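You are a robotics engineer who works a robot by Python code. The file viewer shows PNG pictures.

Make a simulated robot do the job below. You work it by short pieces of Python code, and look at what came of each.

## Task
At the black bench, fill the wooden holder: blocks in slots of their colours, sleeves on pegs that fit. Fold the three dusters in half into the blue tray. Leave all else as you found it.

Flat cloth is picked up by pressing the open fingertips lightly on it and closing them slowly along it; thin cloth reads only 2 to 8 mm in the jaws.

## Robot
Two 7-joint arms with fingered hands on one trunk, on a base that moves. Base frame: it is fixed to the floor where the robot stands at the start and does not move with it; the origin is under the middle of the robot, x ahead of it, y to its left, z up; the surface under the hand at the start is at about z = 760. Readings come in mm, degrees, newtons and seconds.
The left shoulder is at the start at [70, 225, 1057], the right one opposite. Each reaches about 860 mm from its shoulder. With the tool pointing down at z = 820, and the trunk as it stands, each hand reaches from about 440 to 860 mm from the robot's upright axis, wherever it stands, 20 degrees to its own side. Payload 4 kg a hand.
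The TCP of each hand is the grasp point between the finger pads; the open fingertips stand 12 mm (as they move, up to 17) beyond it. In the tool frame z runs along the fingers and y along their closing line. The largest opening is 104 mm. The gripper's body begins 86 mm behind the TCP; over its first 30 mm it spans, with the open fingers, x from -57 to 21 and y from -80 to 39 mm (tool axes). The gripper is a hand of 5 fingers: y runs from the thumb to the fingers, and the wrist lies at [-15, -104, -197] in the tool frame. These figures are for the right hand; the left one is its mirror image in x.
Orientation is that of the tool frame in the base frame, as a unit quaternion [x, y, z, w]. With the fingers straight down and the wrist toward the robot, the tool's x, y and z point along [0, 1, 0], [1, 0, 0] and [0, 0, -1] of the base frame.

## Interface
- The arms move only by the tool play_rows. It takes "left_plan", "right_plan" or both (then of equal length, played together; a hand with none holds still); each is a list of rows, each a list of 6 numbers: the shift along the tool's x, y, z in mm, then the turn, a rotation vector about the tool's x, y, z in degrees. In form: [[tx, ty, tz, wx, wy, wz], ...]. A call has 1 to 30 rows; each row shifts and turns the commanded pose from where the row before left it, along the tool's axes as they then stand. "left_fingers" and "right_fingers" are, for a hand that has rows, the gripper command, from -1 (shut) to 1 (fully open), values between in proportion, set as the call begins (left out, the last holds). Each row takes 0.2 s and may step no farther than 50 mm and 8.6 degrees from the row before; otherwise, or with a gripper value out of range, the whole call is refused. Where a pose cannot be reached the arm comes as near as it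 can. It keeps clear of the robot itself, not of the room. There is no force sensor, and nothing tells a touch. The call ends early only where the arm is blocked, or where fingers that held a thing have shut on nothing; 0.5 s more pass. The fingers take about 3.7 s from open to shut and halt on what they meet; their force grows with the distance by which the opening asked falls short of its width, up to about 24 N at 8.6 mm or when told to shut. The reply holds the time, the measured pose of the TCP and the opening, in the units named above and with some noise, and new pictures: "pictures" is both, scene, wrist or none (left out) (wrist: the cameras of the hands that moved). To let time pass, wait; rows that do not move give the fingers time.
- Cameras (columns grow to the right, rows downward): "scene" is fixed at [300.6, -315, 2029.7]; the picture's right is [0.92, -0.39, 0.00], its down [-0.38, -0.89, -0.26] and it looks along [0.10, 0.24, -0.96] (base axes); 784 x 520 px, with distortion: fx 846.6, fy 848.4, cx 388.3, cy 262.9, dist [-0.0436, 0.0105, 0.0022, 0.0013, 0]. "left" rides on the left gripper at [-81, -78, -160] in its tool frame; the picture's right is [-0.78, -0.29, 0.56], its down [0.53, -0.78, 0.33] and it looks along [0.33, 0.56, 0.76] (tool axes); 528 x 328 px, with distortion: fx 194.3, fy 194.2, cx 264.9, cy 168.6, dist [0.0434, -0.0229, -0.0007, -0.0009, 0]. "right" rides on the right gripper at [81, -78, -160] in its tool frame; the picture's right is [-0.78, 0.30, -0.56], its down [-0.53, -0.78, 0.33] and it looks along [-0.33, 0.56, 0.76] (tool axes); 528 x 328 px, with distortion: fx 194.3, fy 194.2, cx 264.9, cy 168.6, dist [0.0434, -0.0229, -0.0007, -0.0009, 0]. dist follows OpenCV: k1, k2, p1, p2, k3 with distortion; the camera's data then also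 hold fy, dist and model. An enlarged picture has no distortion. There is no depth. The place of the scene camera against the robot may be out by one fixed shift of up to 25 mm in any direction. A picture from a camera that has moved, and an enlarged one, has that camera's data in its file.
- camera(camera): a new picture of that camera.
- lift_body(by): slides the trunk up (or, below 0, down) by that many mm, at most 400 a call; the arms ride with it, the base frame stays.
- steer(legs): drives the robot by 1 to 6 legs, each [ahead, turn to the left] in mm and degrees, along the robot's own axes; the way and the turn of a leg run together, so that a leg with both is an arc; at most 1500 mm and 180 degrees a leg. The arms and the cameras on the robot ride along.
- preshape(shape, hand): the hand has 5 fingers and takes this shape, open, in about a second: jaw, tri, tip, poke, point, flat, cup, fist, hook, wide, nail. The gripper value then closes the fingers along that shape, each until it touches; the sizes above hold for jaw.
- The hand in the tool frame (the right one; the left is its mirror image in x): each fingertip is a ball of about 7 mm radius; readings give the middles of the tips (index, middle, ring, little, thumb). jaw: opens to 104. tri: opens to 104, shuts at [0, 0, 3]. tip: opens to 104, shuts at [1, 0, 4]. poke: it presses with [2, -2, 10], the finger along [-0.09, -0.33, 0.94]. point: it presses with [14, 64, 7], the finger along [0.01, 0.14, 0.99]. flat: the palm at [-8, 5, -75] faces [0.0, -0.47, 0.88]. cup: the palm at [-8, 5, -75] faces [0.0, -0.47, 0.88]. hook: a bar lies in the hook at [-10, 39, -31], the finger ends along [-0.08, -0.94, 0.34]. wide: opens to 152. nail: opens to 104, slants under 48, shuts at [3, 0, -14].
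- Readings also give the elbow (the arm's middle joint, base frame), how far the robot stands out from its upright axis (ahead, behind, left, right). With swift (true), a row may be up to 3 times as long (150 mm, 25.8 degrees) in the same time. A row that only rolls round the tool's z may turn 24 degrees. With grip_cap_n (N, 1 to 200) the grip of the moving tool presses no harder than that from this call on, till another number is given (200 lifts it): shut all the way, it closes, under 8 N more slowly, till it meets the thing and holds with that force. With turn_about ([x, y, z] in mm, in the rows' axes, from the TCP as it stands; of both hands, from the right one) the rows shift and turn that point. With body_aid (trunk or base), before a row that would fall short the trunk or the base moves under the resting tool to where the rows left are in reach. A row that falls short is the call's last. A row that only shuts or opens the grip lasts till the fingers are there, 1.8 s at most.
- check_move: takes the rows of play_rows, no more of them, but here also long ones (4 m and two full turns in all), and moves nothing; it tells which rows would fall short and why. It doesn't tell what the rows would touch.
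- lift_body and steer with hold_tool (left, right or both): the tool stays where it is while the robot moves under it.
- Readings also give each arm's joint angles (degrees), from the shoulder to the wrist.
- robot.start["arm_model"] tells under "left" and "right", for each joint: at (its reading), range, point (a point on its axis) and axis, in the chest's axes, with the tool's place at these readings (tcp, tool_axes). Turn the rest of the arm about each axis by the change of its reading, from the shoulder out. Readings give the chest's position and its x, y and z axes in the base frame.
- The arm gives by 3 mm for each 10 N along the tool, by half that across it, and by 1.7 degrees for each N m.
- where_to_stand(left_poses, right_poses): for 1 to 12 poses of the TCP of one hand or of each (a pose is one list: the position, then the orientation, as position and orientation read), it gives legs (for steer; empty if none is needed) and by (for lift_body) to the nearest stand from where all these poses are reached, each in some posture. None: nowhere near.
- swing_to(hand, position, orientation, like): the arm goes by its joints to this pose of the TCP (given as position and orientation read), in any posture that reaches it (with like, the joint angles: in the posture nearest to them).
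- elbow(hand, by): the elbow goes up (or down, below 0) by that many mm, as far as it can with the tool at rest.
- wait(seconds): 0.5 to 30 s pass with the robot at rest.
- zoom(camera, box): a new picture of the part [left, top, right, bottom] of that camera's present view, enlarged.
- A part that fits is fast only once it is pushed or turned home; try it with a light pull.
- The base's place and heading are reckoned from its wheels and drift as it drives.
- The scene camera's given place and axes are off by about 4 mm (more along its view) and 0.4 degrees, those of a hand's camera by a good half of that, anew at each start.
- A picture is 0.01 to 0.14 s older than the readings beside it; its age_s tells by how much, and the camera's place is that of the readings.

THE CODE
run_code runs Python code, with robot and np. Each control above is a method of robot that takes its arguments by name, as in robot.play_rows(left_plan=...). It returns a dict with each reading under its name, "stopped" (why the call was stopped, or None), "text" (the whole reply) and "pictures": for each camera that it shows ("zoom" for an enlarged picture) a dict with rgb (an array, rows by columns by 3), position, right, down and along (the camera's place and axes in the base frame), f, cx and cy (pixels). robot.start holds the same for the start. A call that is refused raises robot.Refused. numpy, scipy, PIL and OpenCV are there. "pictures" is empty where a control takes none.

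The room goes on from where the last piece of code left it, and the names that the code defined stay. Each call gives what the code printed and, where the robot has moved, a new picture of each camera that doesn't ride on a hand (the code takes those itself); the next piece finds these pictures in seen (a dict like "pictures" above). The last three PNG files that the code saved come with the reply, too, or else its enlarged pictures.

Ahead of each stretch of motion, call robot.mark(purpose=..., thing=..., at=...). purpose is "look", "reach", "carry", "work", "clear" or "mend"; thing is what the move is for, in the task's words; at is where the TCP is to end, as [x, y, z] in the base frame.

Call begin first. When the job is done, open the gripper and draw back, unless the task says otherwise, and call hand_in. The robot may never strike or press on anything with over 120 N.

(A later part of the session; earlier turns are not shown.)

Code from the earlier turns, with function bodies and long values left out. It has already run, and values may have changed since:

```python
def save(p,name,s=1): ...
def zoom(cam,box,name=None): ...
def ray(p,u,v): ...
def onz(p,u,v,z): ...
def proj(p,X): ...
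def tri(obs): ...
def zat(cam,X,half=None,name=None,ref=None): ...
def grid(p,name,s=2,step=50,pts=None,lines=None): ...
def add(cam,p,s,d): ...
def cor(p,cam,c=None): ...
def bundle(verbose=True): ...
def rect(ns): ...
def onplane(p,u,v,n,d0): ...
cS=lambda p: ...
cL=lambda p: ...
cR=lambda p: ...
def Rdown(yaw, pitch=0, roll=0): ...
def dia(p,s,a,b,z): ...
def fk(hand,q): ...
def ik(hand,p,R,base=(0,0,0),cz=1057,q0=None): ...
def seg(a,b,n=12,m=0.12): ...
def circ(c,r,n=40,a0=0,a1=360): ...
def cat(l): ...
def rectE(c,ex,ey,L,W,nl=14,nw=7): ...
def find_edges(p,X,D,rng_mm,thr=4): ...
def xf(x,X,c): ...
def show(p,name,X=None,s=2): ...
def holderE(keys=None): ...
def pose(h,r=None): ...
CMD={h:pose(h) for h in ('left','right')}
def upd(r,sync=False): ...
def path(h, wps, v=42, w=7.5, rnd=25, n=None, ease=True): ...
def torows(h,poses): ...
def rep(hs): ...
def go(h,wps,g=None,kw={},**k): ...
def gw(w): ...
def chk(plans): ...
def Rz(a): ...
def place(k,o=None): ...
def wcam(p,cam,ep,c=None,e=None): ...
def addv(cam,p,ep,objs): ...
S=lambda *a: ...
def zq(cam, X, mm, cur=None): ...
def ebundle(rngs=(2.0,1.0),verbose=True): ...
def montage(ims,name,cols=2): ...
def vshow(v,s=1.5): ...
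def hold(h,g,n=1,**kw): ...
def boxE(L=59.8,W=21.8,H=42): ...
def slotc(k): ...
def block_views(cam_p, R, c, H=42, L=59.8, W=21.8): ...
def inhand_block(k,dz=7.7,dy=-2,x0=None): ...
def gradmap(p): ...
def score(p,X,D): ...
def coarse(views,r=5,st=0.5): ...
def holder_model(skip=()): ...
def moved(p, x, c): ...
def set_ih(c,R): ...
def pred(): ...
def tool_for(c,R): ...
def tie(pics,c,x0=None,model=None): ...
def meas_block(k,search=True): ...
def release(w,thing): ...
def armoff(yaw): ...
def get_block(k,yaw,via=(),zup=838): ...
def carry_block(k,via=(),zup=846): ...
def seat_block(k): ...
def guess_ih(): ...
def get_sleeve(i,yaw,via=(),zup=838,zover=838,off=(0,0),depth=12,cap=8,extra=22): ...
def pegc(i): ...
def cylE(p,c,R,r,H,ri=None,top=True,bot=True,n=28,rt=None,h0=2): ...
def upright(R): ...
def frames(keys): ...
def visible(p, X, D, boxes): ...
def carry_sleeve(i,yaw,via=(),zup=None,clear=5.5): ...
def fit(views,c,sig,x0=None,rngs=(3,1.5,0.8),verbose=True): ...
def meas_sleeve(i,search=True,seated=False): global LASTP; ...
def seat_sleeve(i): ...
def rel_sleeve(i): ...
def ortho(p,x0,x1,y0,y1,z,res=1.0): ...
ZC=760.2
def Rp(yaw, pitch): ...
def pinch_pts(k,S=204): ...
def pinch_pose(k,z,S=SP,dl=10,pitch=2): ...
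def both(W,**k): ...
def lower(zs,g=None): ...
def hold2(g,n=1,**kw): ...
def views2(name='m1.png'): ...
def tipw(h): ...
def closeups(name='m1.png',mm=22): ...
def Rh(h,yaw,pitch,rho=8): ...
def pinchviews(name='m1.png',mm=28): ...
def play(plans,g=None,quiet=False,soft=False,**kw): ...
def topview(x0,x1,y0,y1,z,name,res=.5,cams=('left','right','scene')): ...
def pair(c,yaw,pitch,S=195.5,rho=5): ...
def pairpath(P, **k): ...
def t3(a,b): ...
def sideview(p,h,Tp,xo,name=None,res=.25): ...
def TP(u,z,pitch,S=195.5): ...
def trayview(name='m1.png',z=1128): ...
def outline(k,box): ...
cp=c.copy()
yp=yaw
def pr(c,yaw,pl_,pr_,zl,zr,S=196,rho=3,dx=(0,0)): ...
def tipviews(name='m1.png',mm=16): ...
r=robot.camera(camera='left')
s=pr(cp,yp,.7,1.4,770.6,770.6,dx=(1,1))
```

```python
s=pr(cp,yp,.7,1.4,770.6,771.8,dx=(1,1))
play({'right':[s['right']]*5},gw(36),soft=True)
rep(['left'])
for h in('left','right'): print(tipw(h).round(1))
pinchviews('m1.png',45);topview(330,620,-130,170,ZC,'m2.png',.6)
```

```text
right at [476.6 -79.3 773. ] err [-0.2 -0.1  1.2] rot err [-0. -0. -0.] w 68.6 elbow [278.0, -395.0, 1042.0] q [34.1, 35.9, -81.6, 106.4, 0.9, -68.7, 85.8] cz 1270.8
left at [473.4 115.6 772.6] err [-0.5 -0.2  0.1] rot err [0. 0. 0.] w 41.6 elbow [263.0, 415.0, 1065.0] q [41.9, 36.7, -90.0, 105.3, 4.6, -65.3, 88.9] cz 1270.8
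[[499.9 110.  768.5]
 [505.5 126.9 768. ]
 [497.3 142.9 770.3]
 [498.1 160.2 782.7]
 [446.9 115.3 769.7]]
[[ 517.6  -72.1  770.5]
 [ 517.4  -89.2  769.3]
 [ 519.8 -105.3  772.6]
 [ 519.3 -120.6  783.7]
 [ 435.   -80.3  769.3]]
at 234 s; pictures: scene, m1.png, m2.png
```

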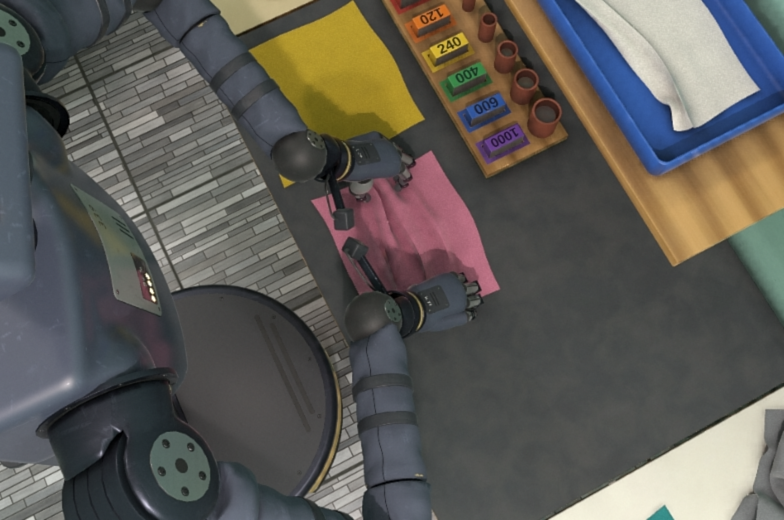

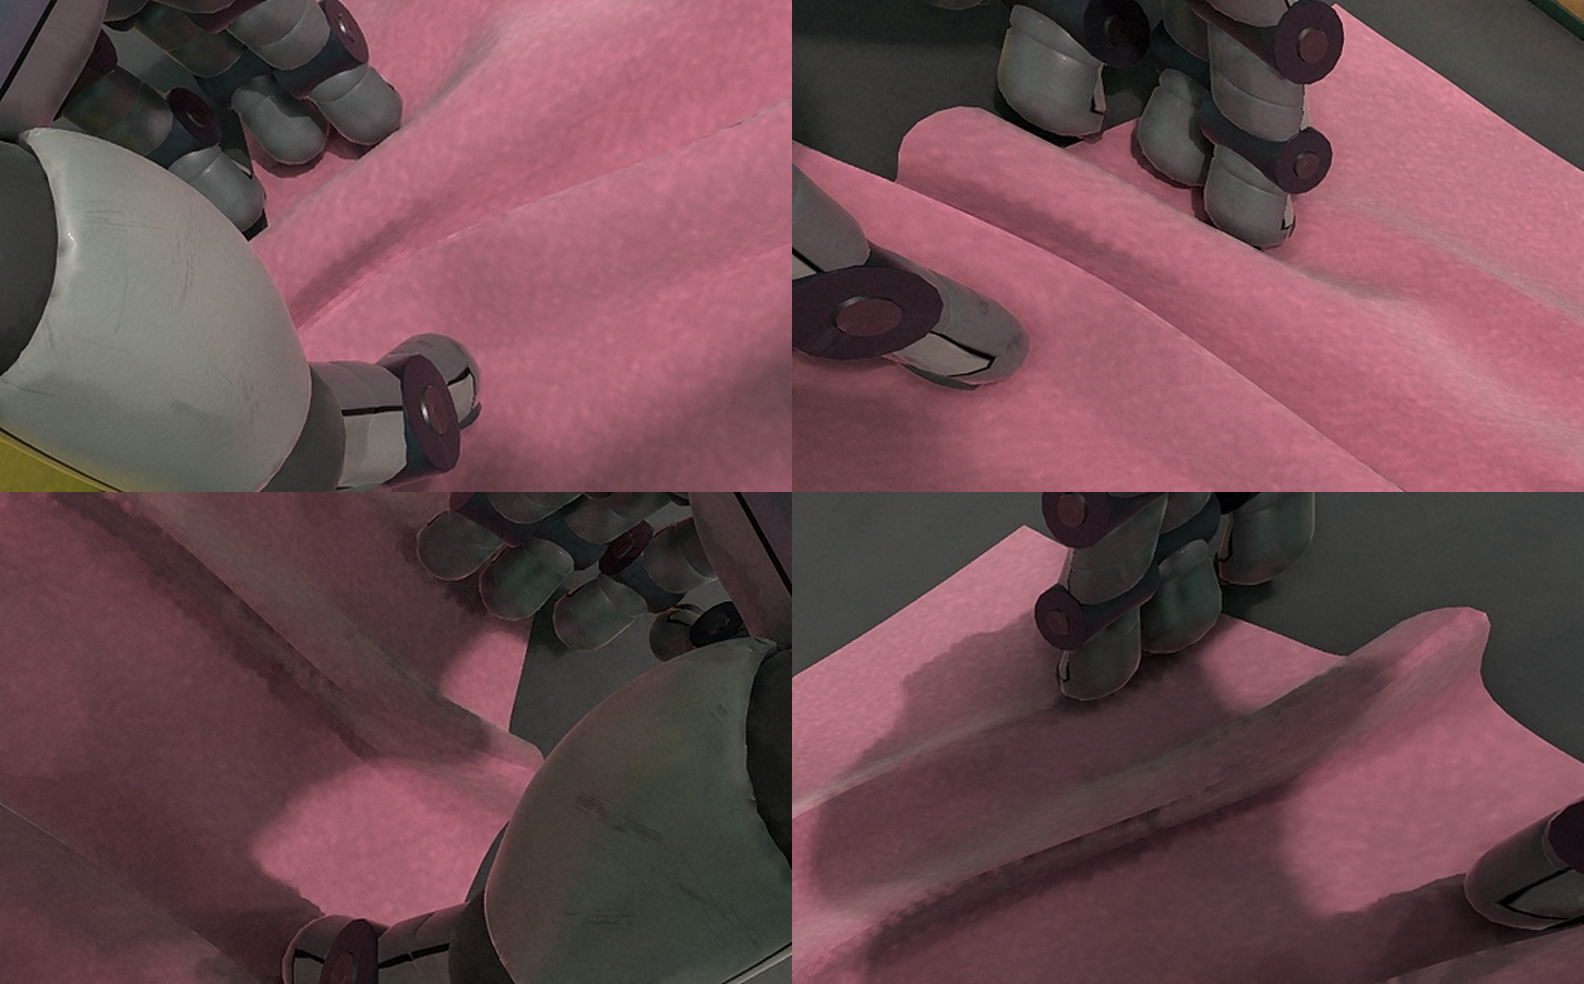

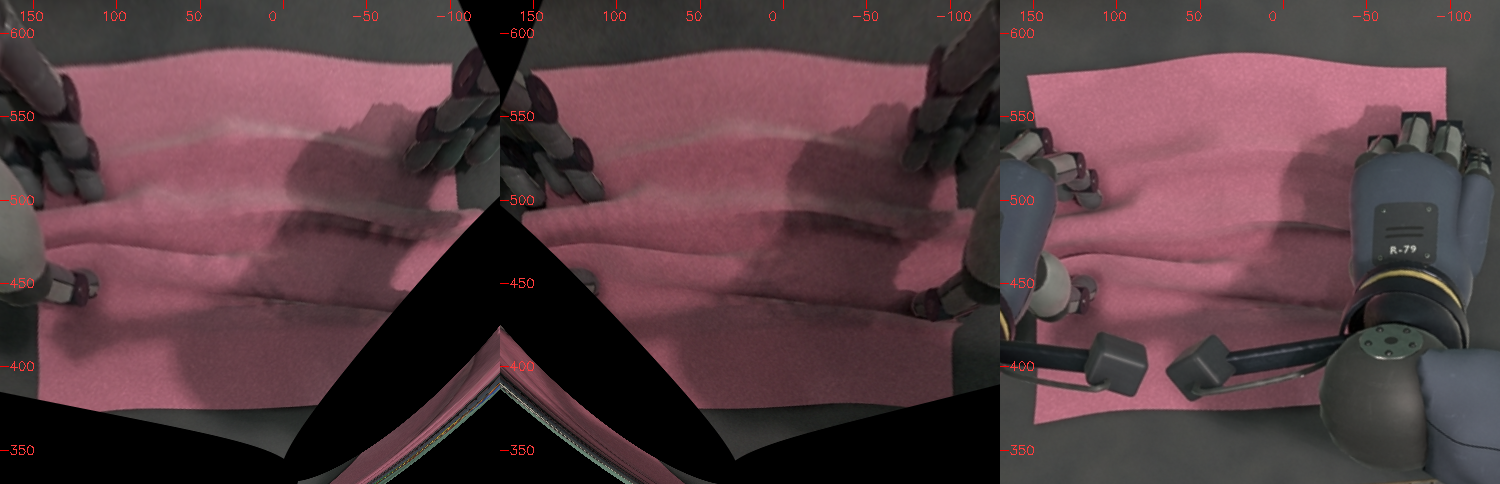

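```python
s=pr(cp,yp,.7,1.4,770.6,772.2,dx=(1,1))
r=play({'right':[s['right']]*4},-1,soft=True)
print(r['text'][:900])
rep(['left'])
for h in('left','right'): print(tipw(h).round(1))
pinchviews('m1.png',45);topview(330,620,-130,170,ZC,'m2.png',.6)
```

```text
right at [476.7 -79.3 772.9] err [-0.1 -0.1  0.7] rot err [-0. -0. -0.] w 67.5 elbow [278.0, -395.0, 1042.0] q [34.1, 35.9, -81.6, 106.3, 0.8, -68.7, 85.8] cz 1270.8
time_s: 239.9
left_position: [473.4, 115.6, 772.6]
left_orientation: [0.698, 0.715, -0.013, 0.024]
left_grip_width: 41.6
left_shape: jaw
left_fingertips: [[-6.0, 26.3, 4.8], [10.8, 32.3, 4.5], [26.8, 24.5, 1.3], [43.4, 25.9, -12.0], [0.5, -26.5, 2.5]]
left_joint angles: [41.9, 36.7, -90.0, 105.3, 4.6, -65.4, 88.9]
left_elbow: [263.0, 415.0, 1065.0]
right_position: [476.7, -79.3, 772.9]
right_orientation: [0.698, 0.716, 0.027, -0.01]
right_grip_width: 67.5
right_shape: jaw
right_fingertips: [[6.0, 41.1, 3.8], [-11.1, 40.4, 4.1], [-27.1, 42.5, 0.0], [-41.8, 41.9, -11.9], [-0.1, -41.7, 2.7]]
right_joint angles: [34.1, 35.9, -81.6, 106.3, 0.8, -68.7, 85.8]
right_elbow: [278.0, -395.0, 1042.0]
right joints allow a turn about the tool's z of: [90.0, -80.0]
trunk travel left (down, up): [-766.0, 174.0]
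robot x, y, heading: [26.5, -3.5, 2.8]
stands out: [520.0, 270.0, 470.0, 470.0]
chest positio
left at [473.4 115.6 772.6] err [-0.5 -0.2  0.1] rot err [0. 0. 0.] w 41.6 elbow [263.0, 415.0, 1065.0] q [41.9, 36.7, -90.0, 105.3, 4.6, -65.4, 88.9] cz 1270.8
[[499.9 110.  768.5]
 [505.5 126.9 768. ]
 [497.3 142.9 770.3]
 [498.1 160.2 782.7]
 [446.9 115.3 769.7]]
[[ 517.7  -72.1  770.4]
 [ 517.5  -89.2  769.2]
 [ 519.9 -105.3  772.5]
 [ 519.4 -120.6  783.6]
 [ 435.1  -80.3  769.2]]
at 240 s; pictures: scene, m1.png, m2.png
```

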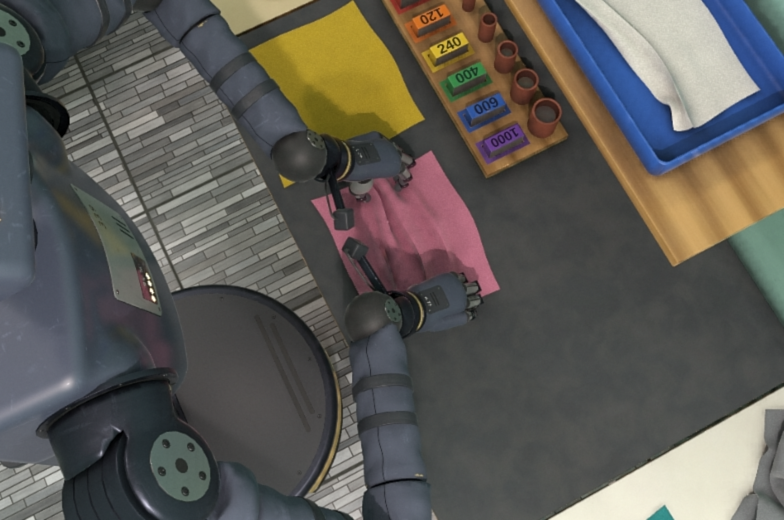

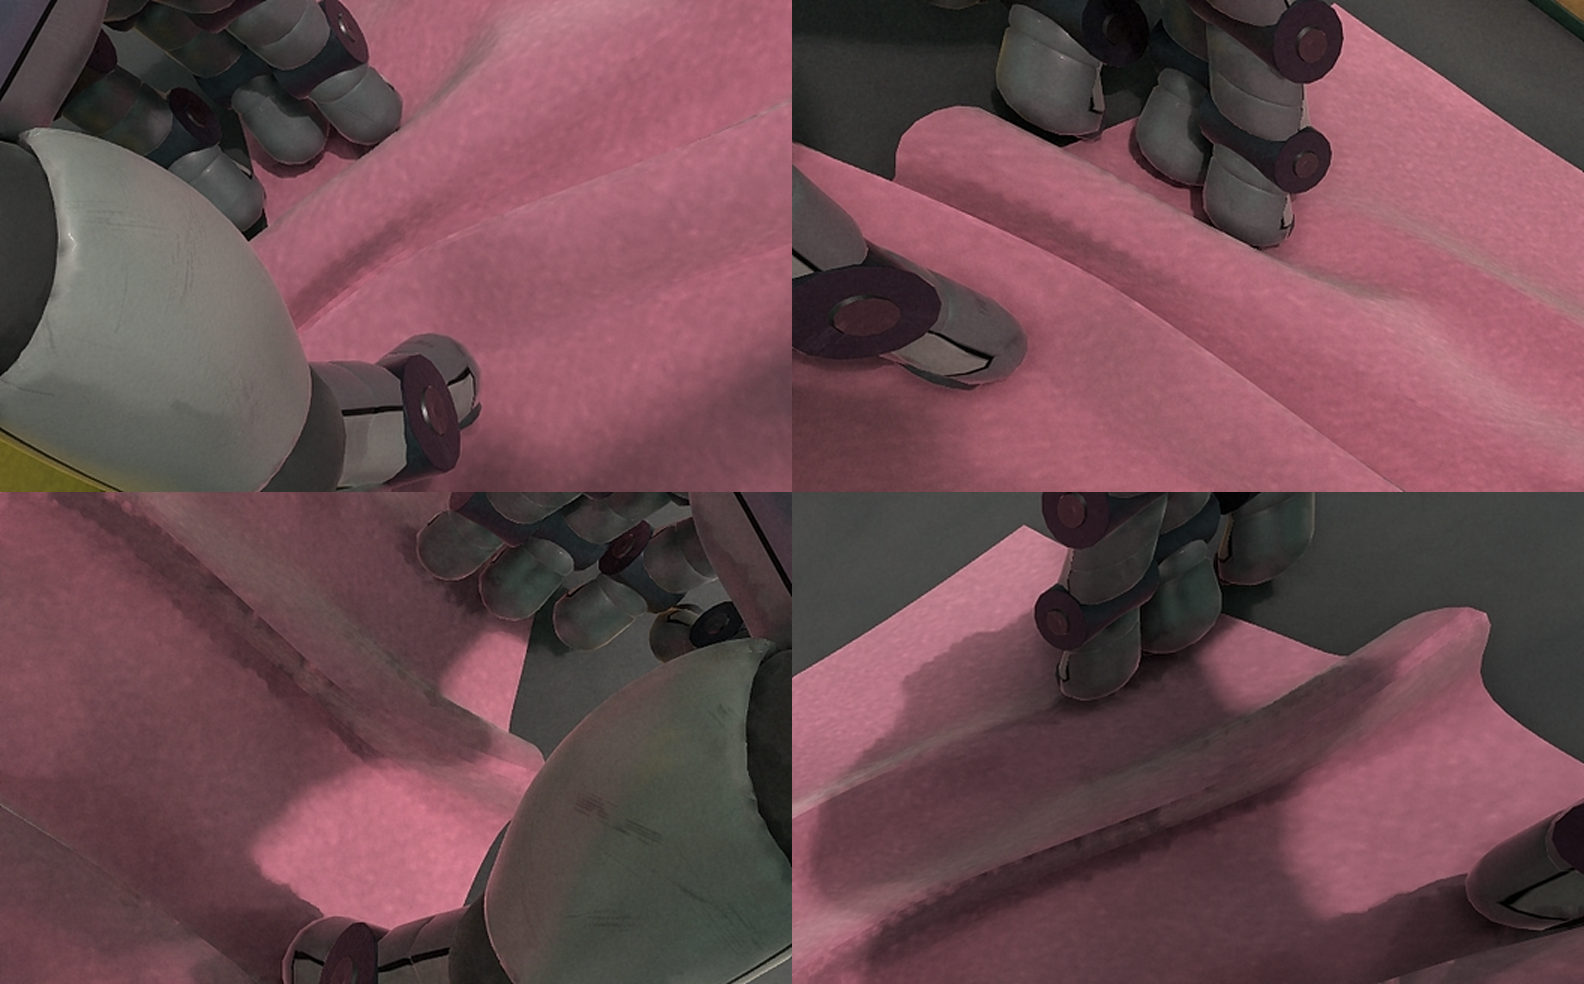

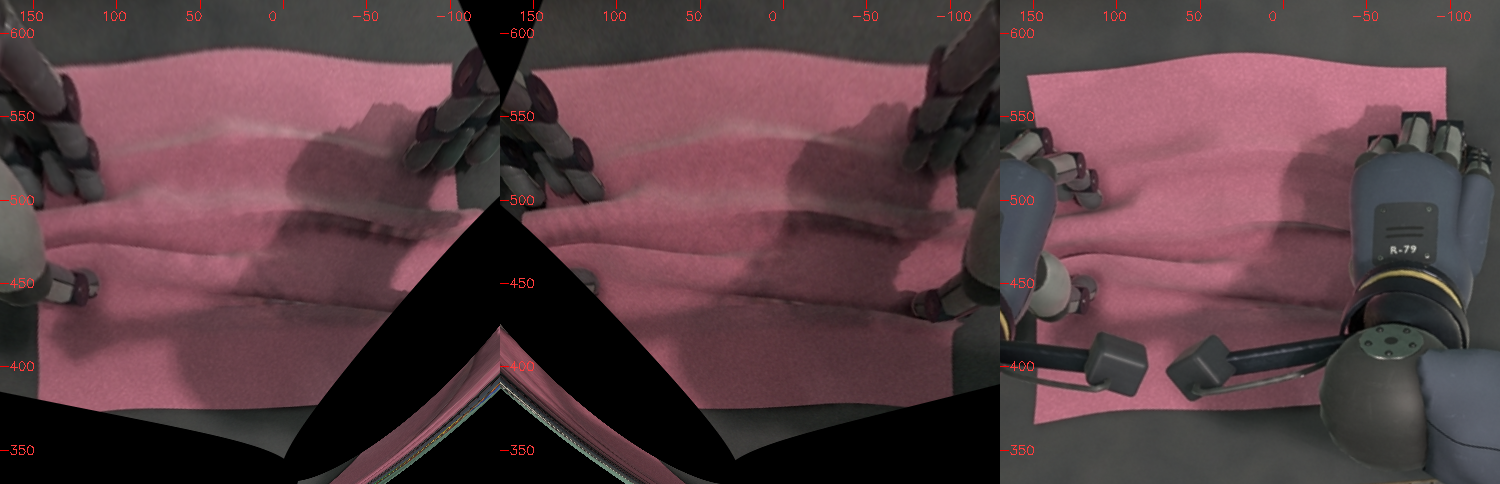

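```python
s=pr(cp,yp,.7,1.4,770.6,773.2,dx=(1,1))
r=play({'right':[s['right']]*2},gw(38),soft=True)
for h in('right',): print(tipw(h).round(1))
pinchviews('m1.png',45)
```

```text
right at [476.7 -79.5 773.1] err [-0.1 -0.3 -0.1] rot err [ 0.1 -0.1 -0. ] w 67.1 elbow [278.0, -395.0, 1042.0] q [34.1, 36.0, -81.6, 106.4, 0.7, -68.8, 85.9] cz 1270.8
[[ 517.7  -72.3  770.7]
 [ 517.5  -89.4  769.5]
 [ 519.9 -105.5  772.8]
 [ 519.4 -120.8  783.8]
 [ 435.7  -80.8  769. ]]
at 241 s; pictures: scene, m1.png
```

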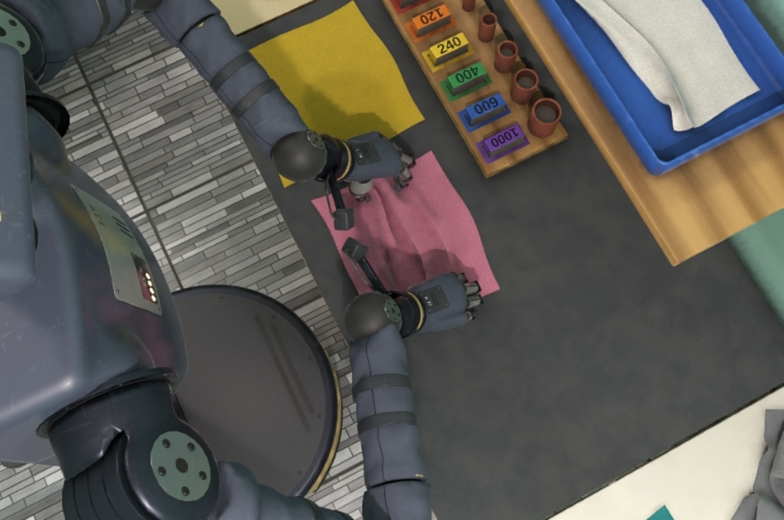

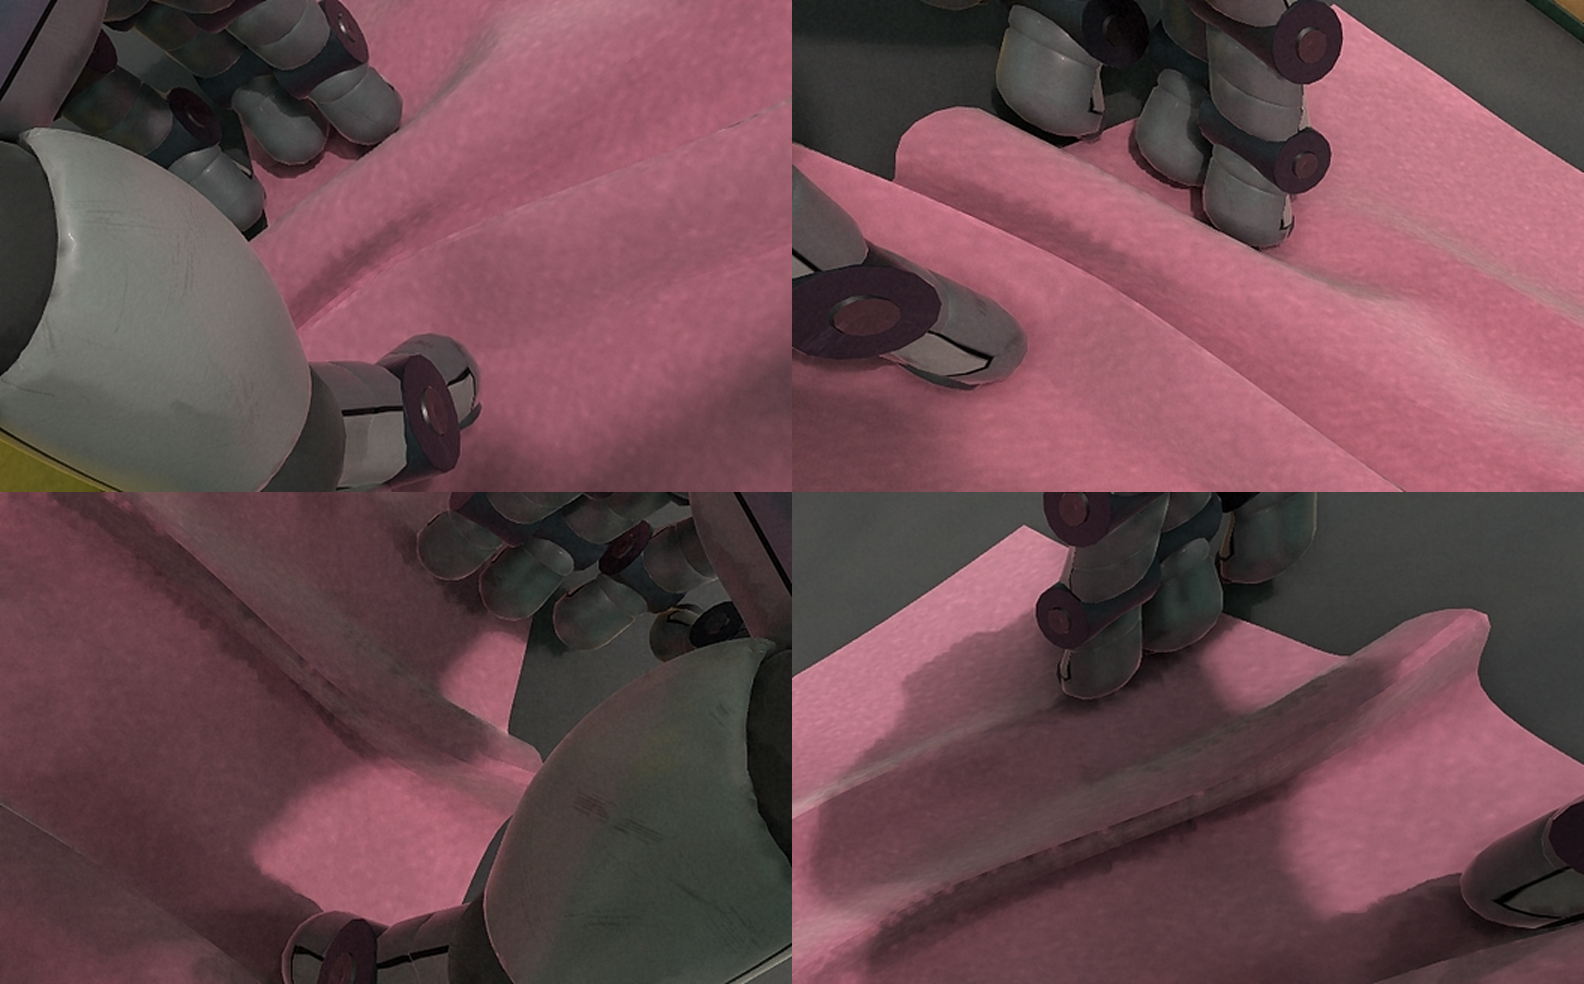

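```python
robot.mark(purpose='mend',thing='pink duster',at=[477,-79,772])
s=pr(cp,yp,.7,1.4,770.6,772.9,dx=(1,1))
r=play({'right':[s['right']]*1},gw(76),soft=True)
print(tipw('right').round(1))
r=play({'right':[s['right']]*2},gw(40),soft=True)
print(tipw('right').round(1))
pinchviews('m1.png',45);topview(330,620,-130,170,ZC,'m2.png',.6)
```

```text
right at [477.1 -79.3 773.1] err [ 0.3 -0.1  0.2] rot err [ 0.1 -0.1 -0. ] w 77.1 elbow [278.0, -395.0, 1042.0] q [34.1, 36.0, -81.5, 106.4, 0.7, -68.8, 85.9] cz 1270.8
[[ 521.4  -72.5  771.1]
 [ 522.4  -88.8  770.1]
 [ 522.4 -105.4  773.1]
 [ 521.9 -120.2  784.4]
 [ 431.   -80.2  767.8]]
STOPPED stopped in row 2 (right hand): the held thing left the tool; the commanded pose is now the measured one
right at [477.3 -79.4 773.1] err [ 0.5 -0.2  0.2] rot err [-0.  -0.2 -0.1] w 35.1 elbow [278.0, -395.0, 1042.0] q [34.0, 36.0, -81.5, 106.4, 0.5, -68.7, 86.0] cz 1270.8
[[ 503.2  -72.6  769.8]
 [ 503.7  -88.9  770.6]
 [ 504.8 -105.5  773.2]
 [ 507.4 -122.2  783. ]
 [ 452.8  -80.4  769.5]]
at 243 s; pictures: scene, m1.png, m2.png
```

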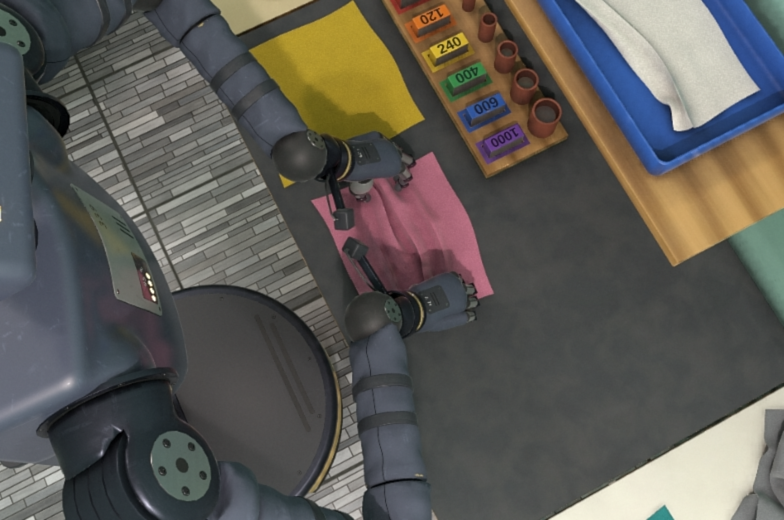

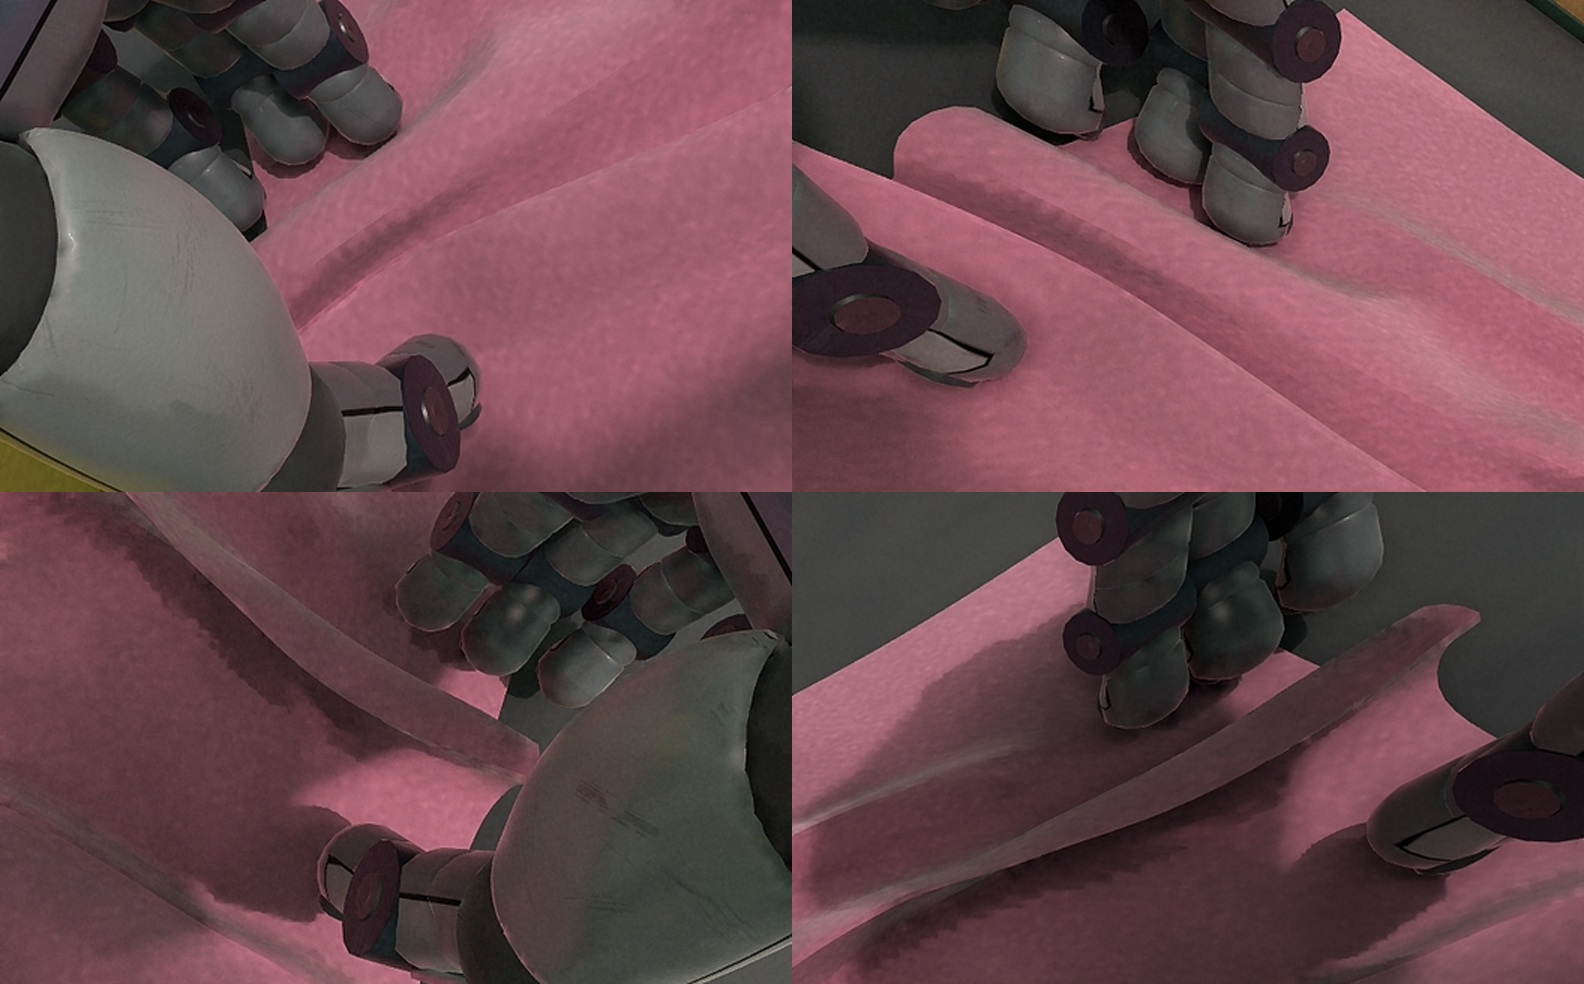

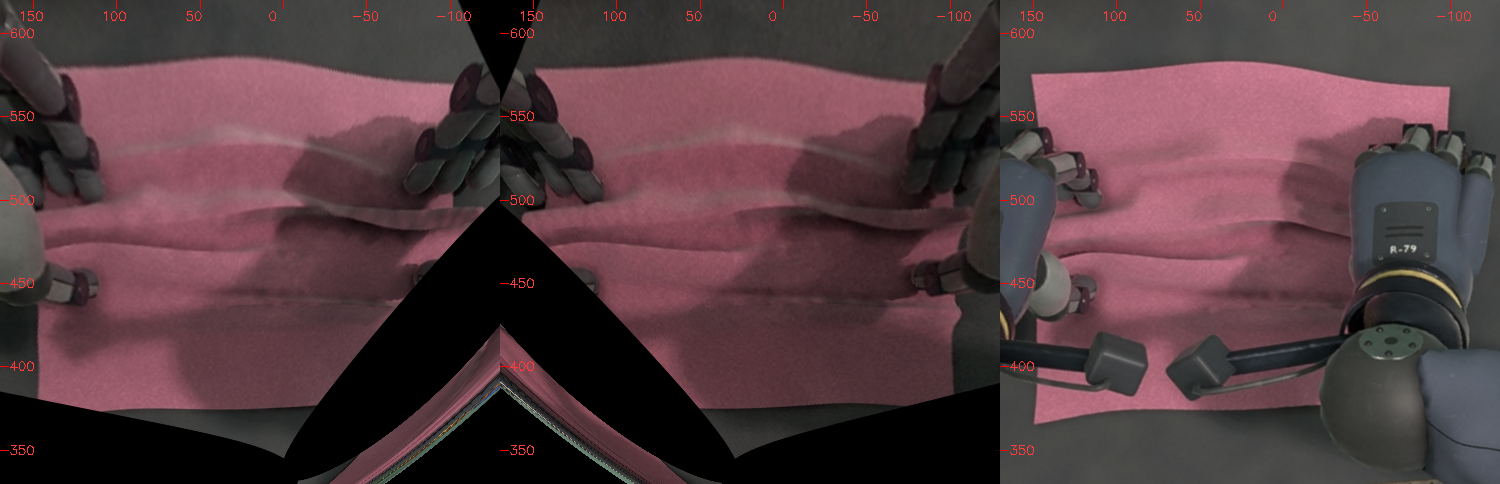

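```python
robot.mark(purpose='work',thing='pink duster',at=[477,-79,772])
s=pr(cp,yp,.7,1.4,770.6,772.7,dx=(1,1))
r=play({'right':[s['right']]*2},-1,soft=True)
print(tipw('right').round(1))
pinchviews('m1.png',45);topview(330,620,-130,170,ZC,'m2.png',.6)
```

```text
right at [475.8 -78.9 773.7] err [-1.   0.3  1. ] rot err [-0. -0. -0.] w 17.9 elbow [278.0, -395.0, 1042.0] q [34.0, 36.0, -81.5, 106.5, 0.8, -68.8, 85.9] cz 1270.9
[[ 491.6  -72.2  770.1]
 [ 491.9  -89.   769.6]
 [ 493.3 -105.8  773. ]
 [ 494.8 -122.2  783.6]
 [ 455.8  -79.8  769. ]]
at 245 s; pictures: scene, m1.png, m2.png
```

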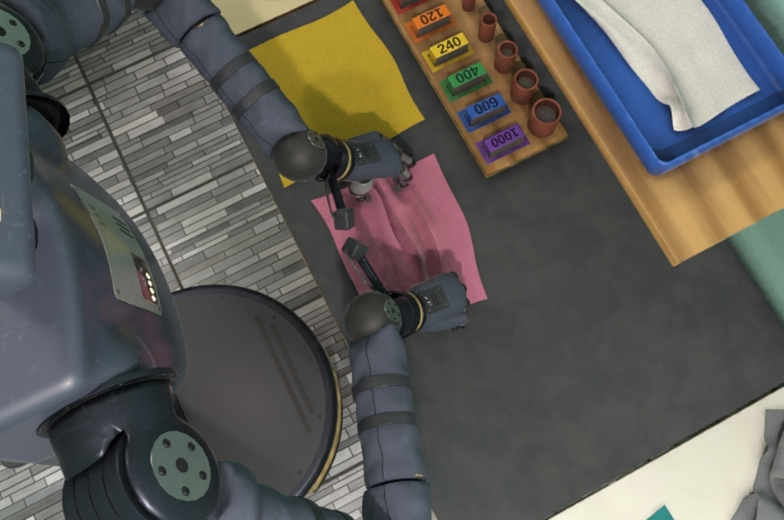

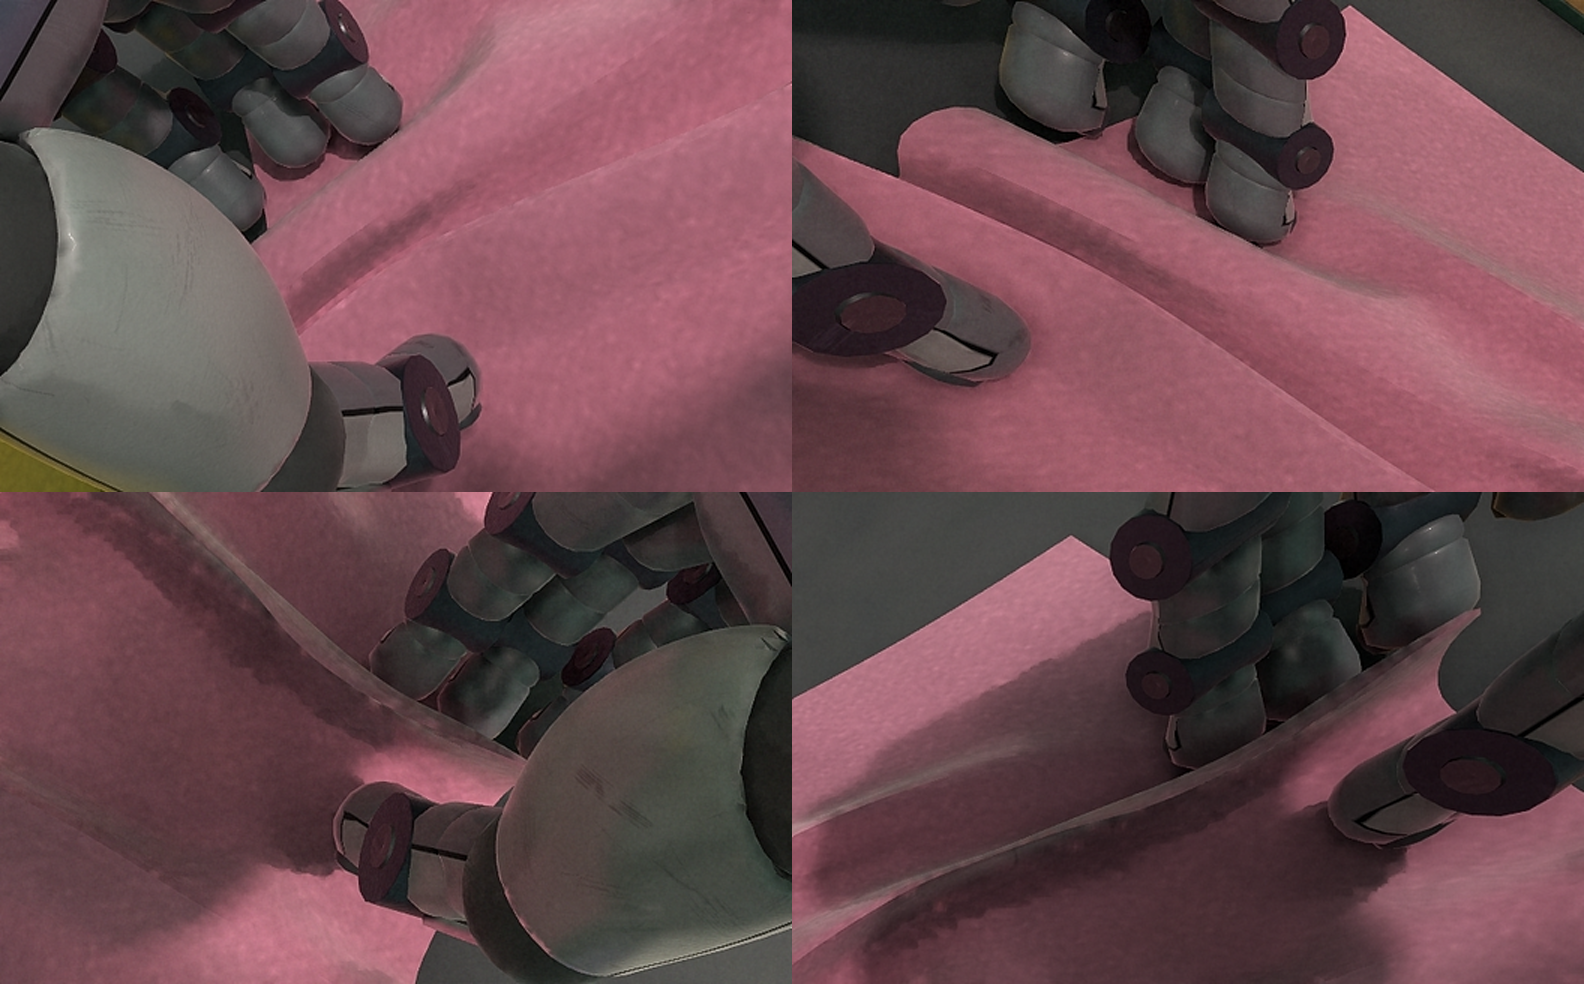

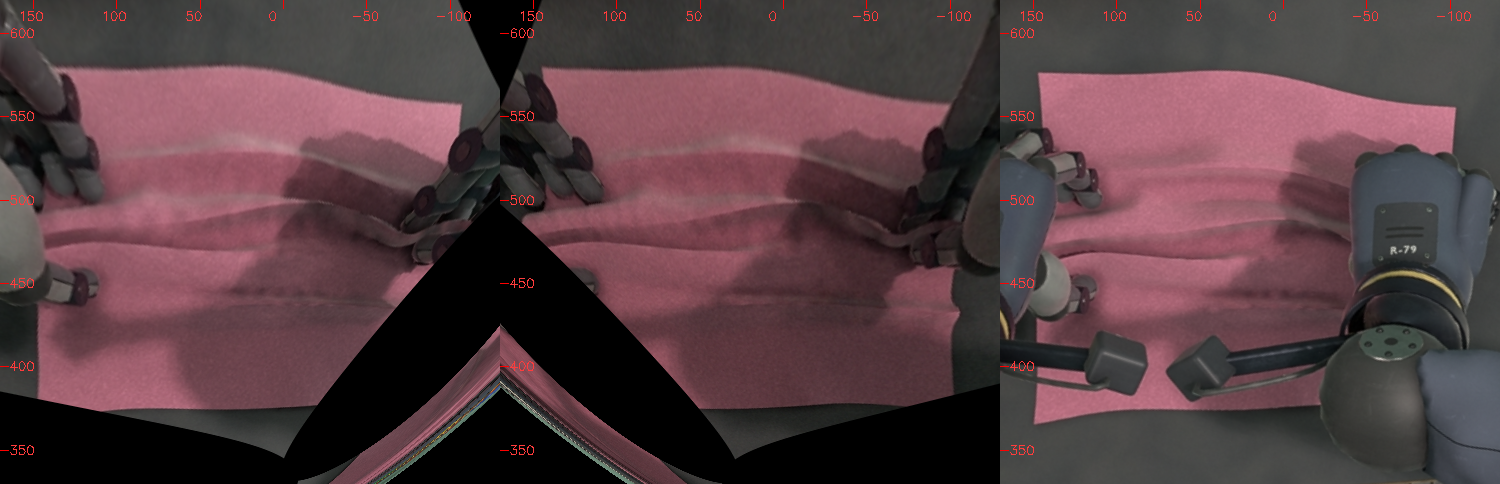

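```python
s=pr(cp,yp,.7,3.,770.6,775,dx=(1,-1))
r=play({'right':[s['right']]*4},-1,soft=True)
print(tipw('right').round(1))
pinchviews('m1.png',45);topview(330,620,-130,170,ZC,'m2.png',.6)
```

```text
right at [474.2 -79.  774.9] err [-0.6  0.2 -0.1] rot err [0.2 0.  0. ] w 0.0 elbow [274.0, -397.0, 1040.0] q [33.2, 36.3, -81.7, 107.4, -2.0, -69.0, 87.0] cz 1270.8
[[ 476.1  -72.2  771.5]
 [ 475.9  -88.   770.6]
 [ 475.7 -106.   772.8]
 [ 476.6 -122.4  784.3]
 [ 462.7  -77.6  771.7]]
at 246 s; pictures: scene, m1.png, m2.png
```

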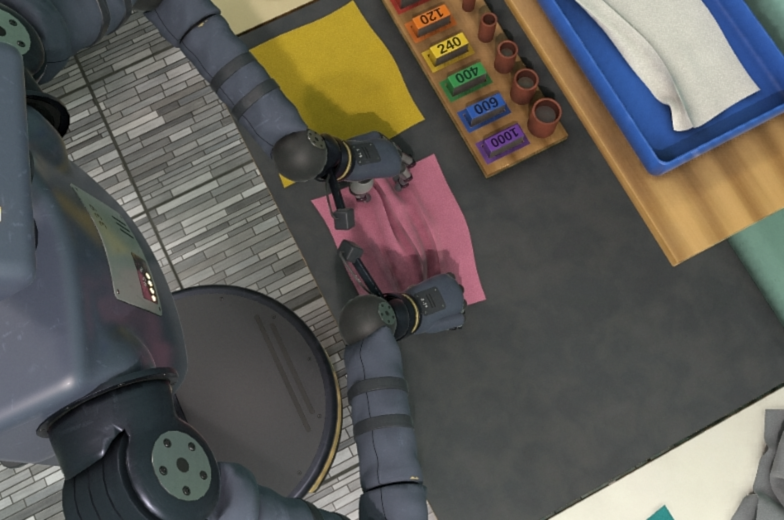

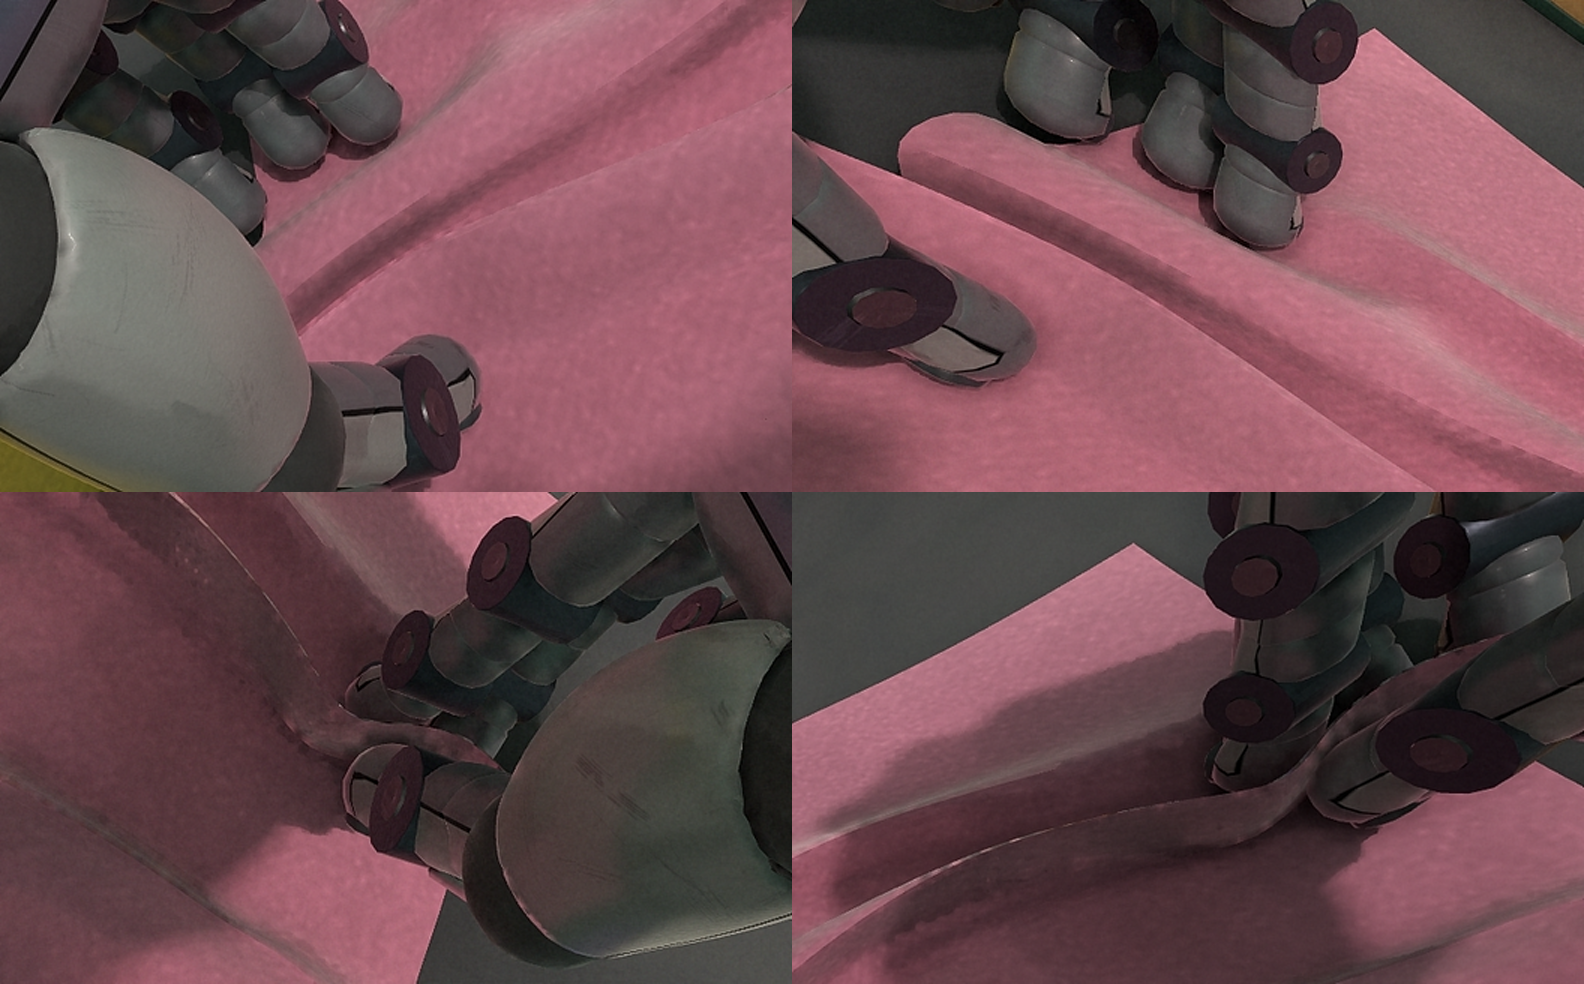

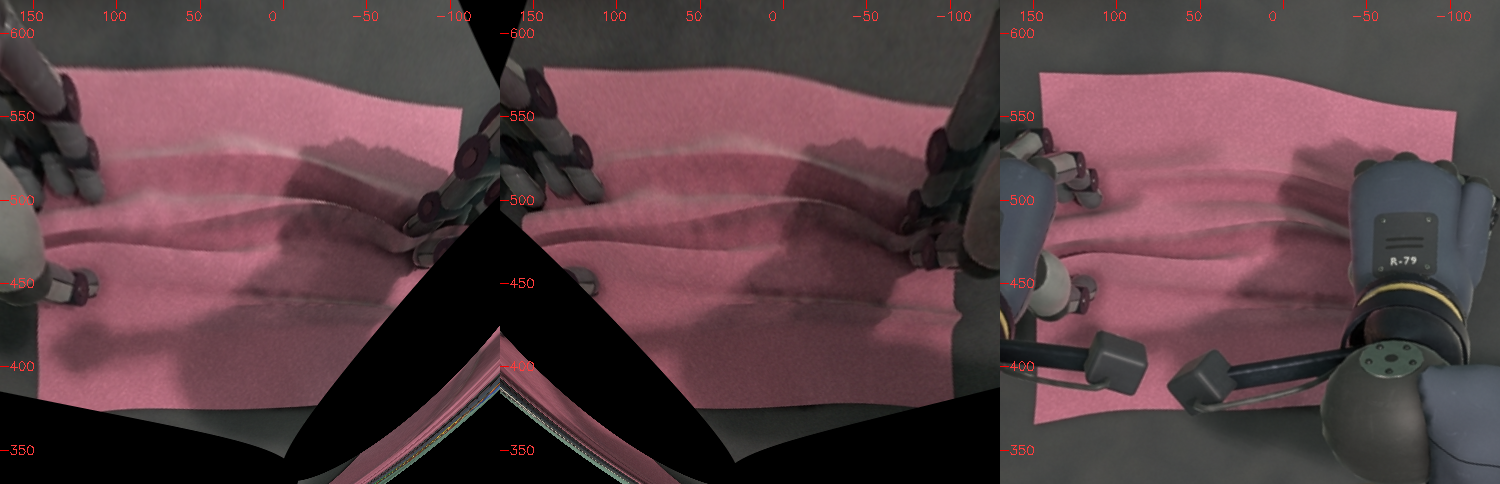

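```python
p,R=CMD['right']
r=play({'right':[(p+np.array([1,5,40])*t,R) for t in(.12,.3,.55,.8,1)]},soft=True)
views2('m1.png');pinchviews('m2.png',45);topview(330,620,-130,170,ZC,'m3.png',.6)
```

```text
right at [476.1 -74.7 814.5] err [ 0.3 -0.5 -0.5] rot err [ 0.  -0.1  0. ] w 0.0 elbow [281.0, -400.0, 1048.0] q [35.2, 37.1, -79.5, 113.3, 1.6, -74.4, 84.3] cz 1270.8
at 248 s; pictures: scene, m1.png, m2.png, m3.png
```

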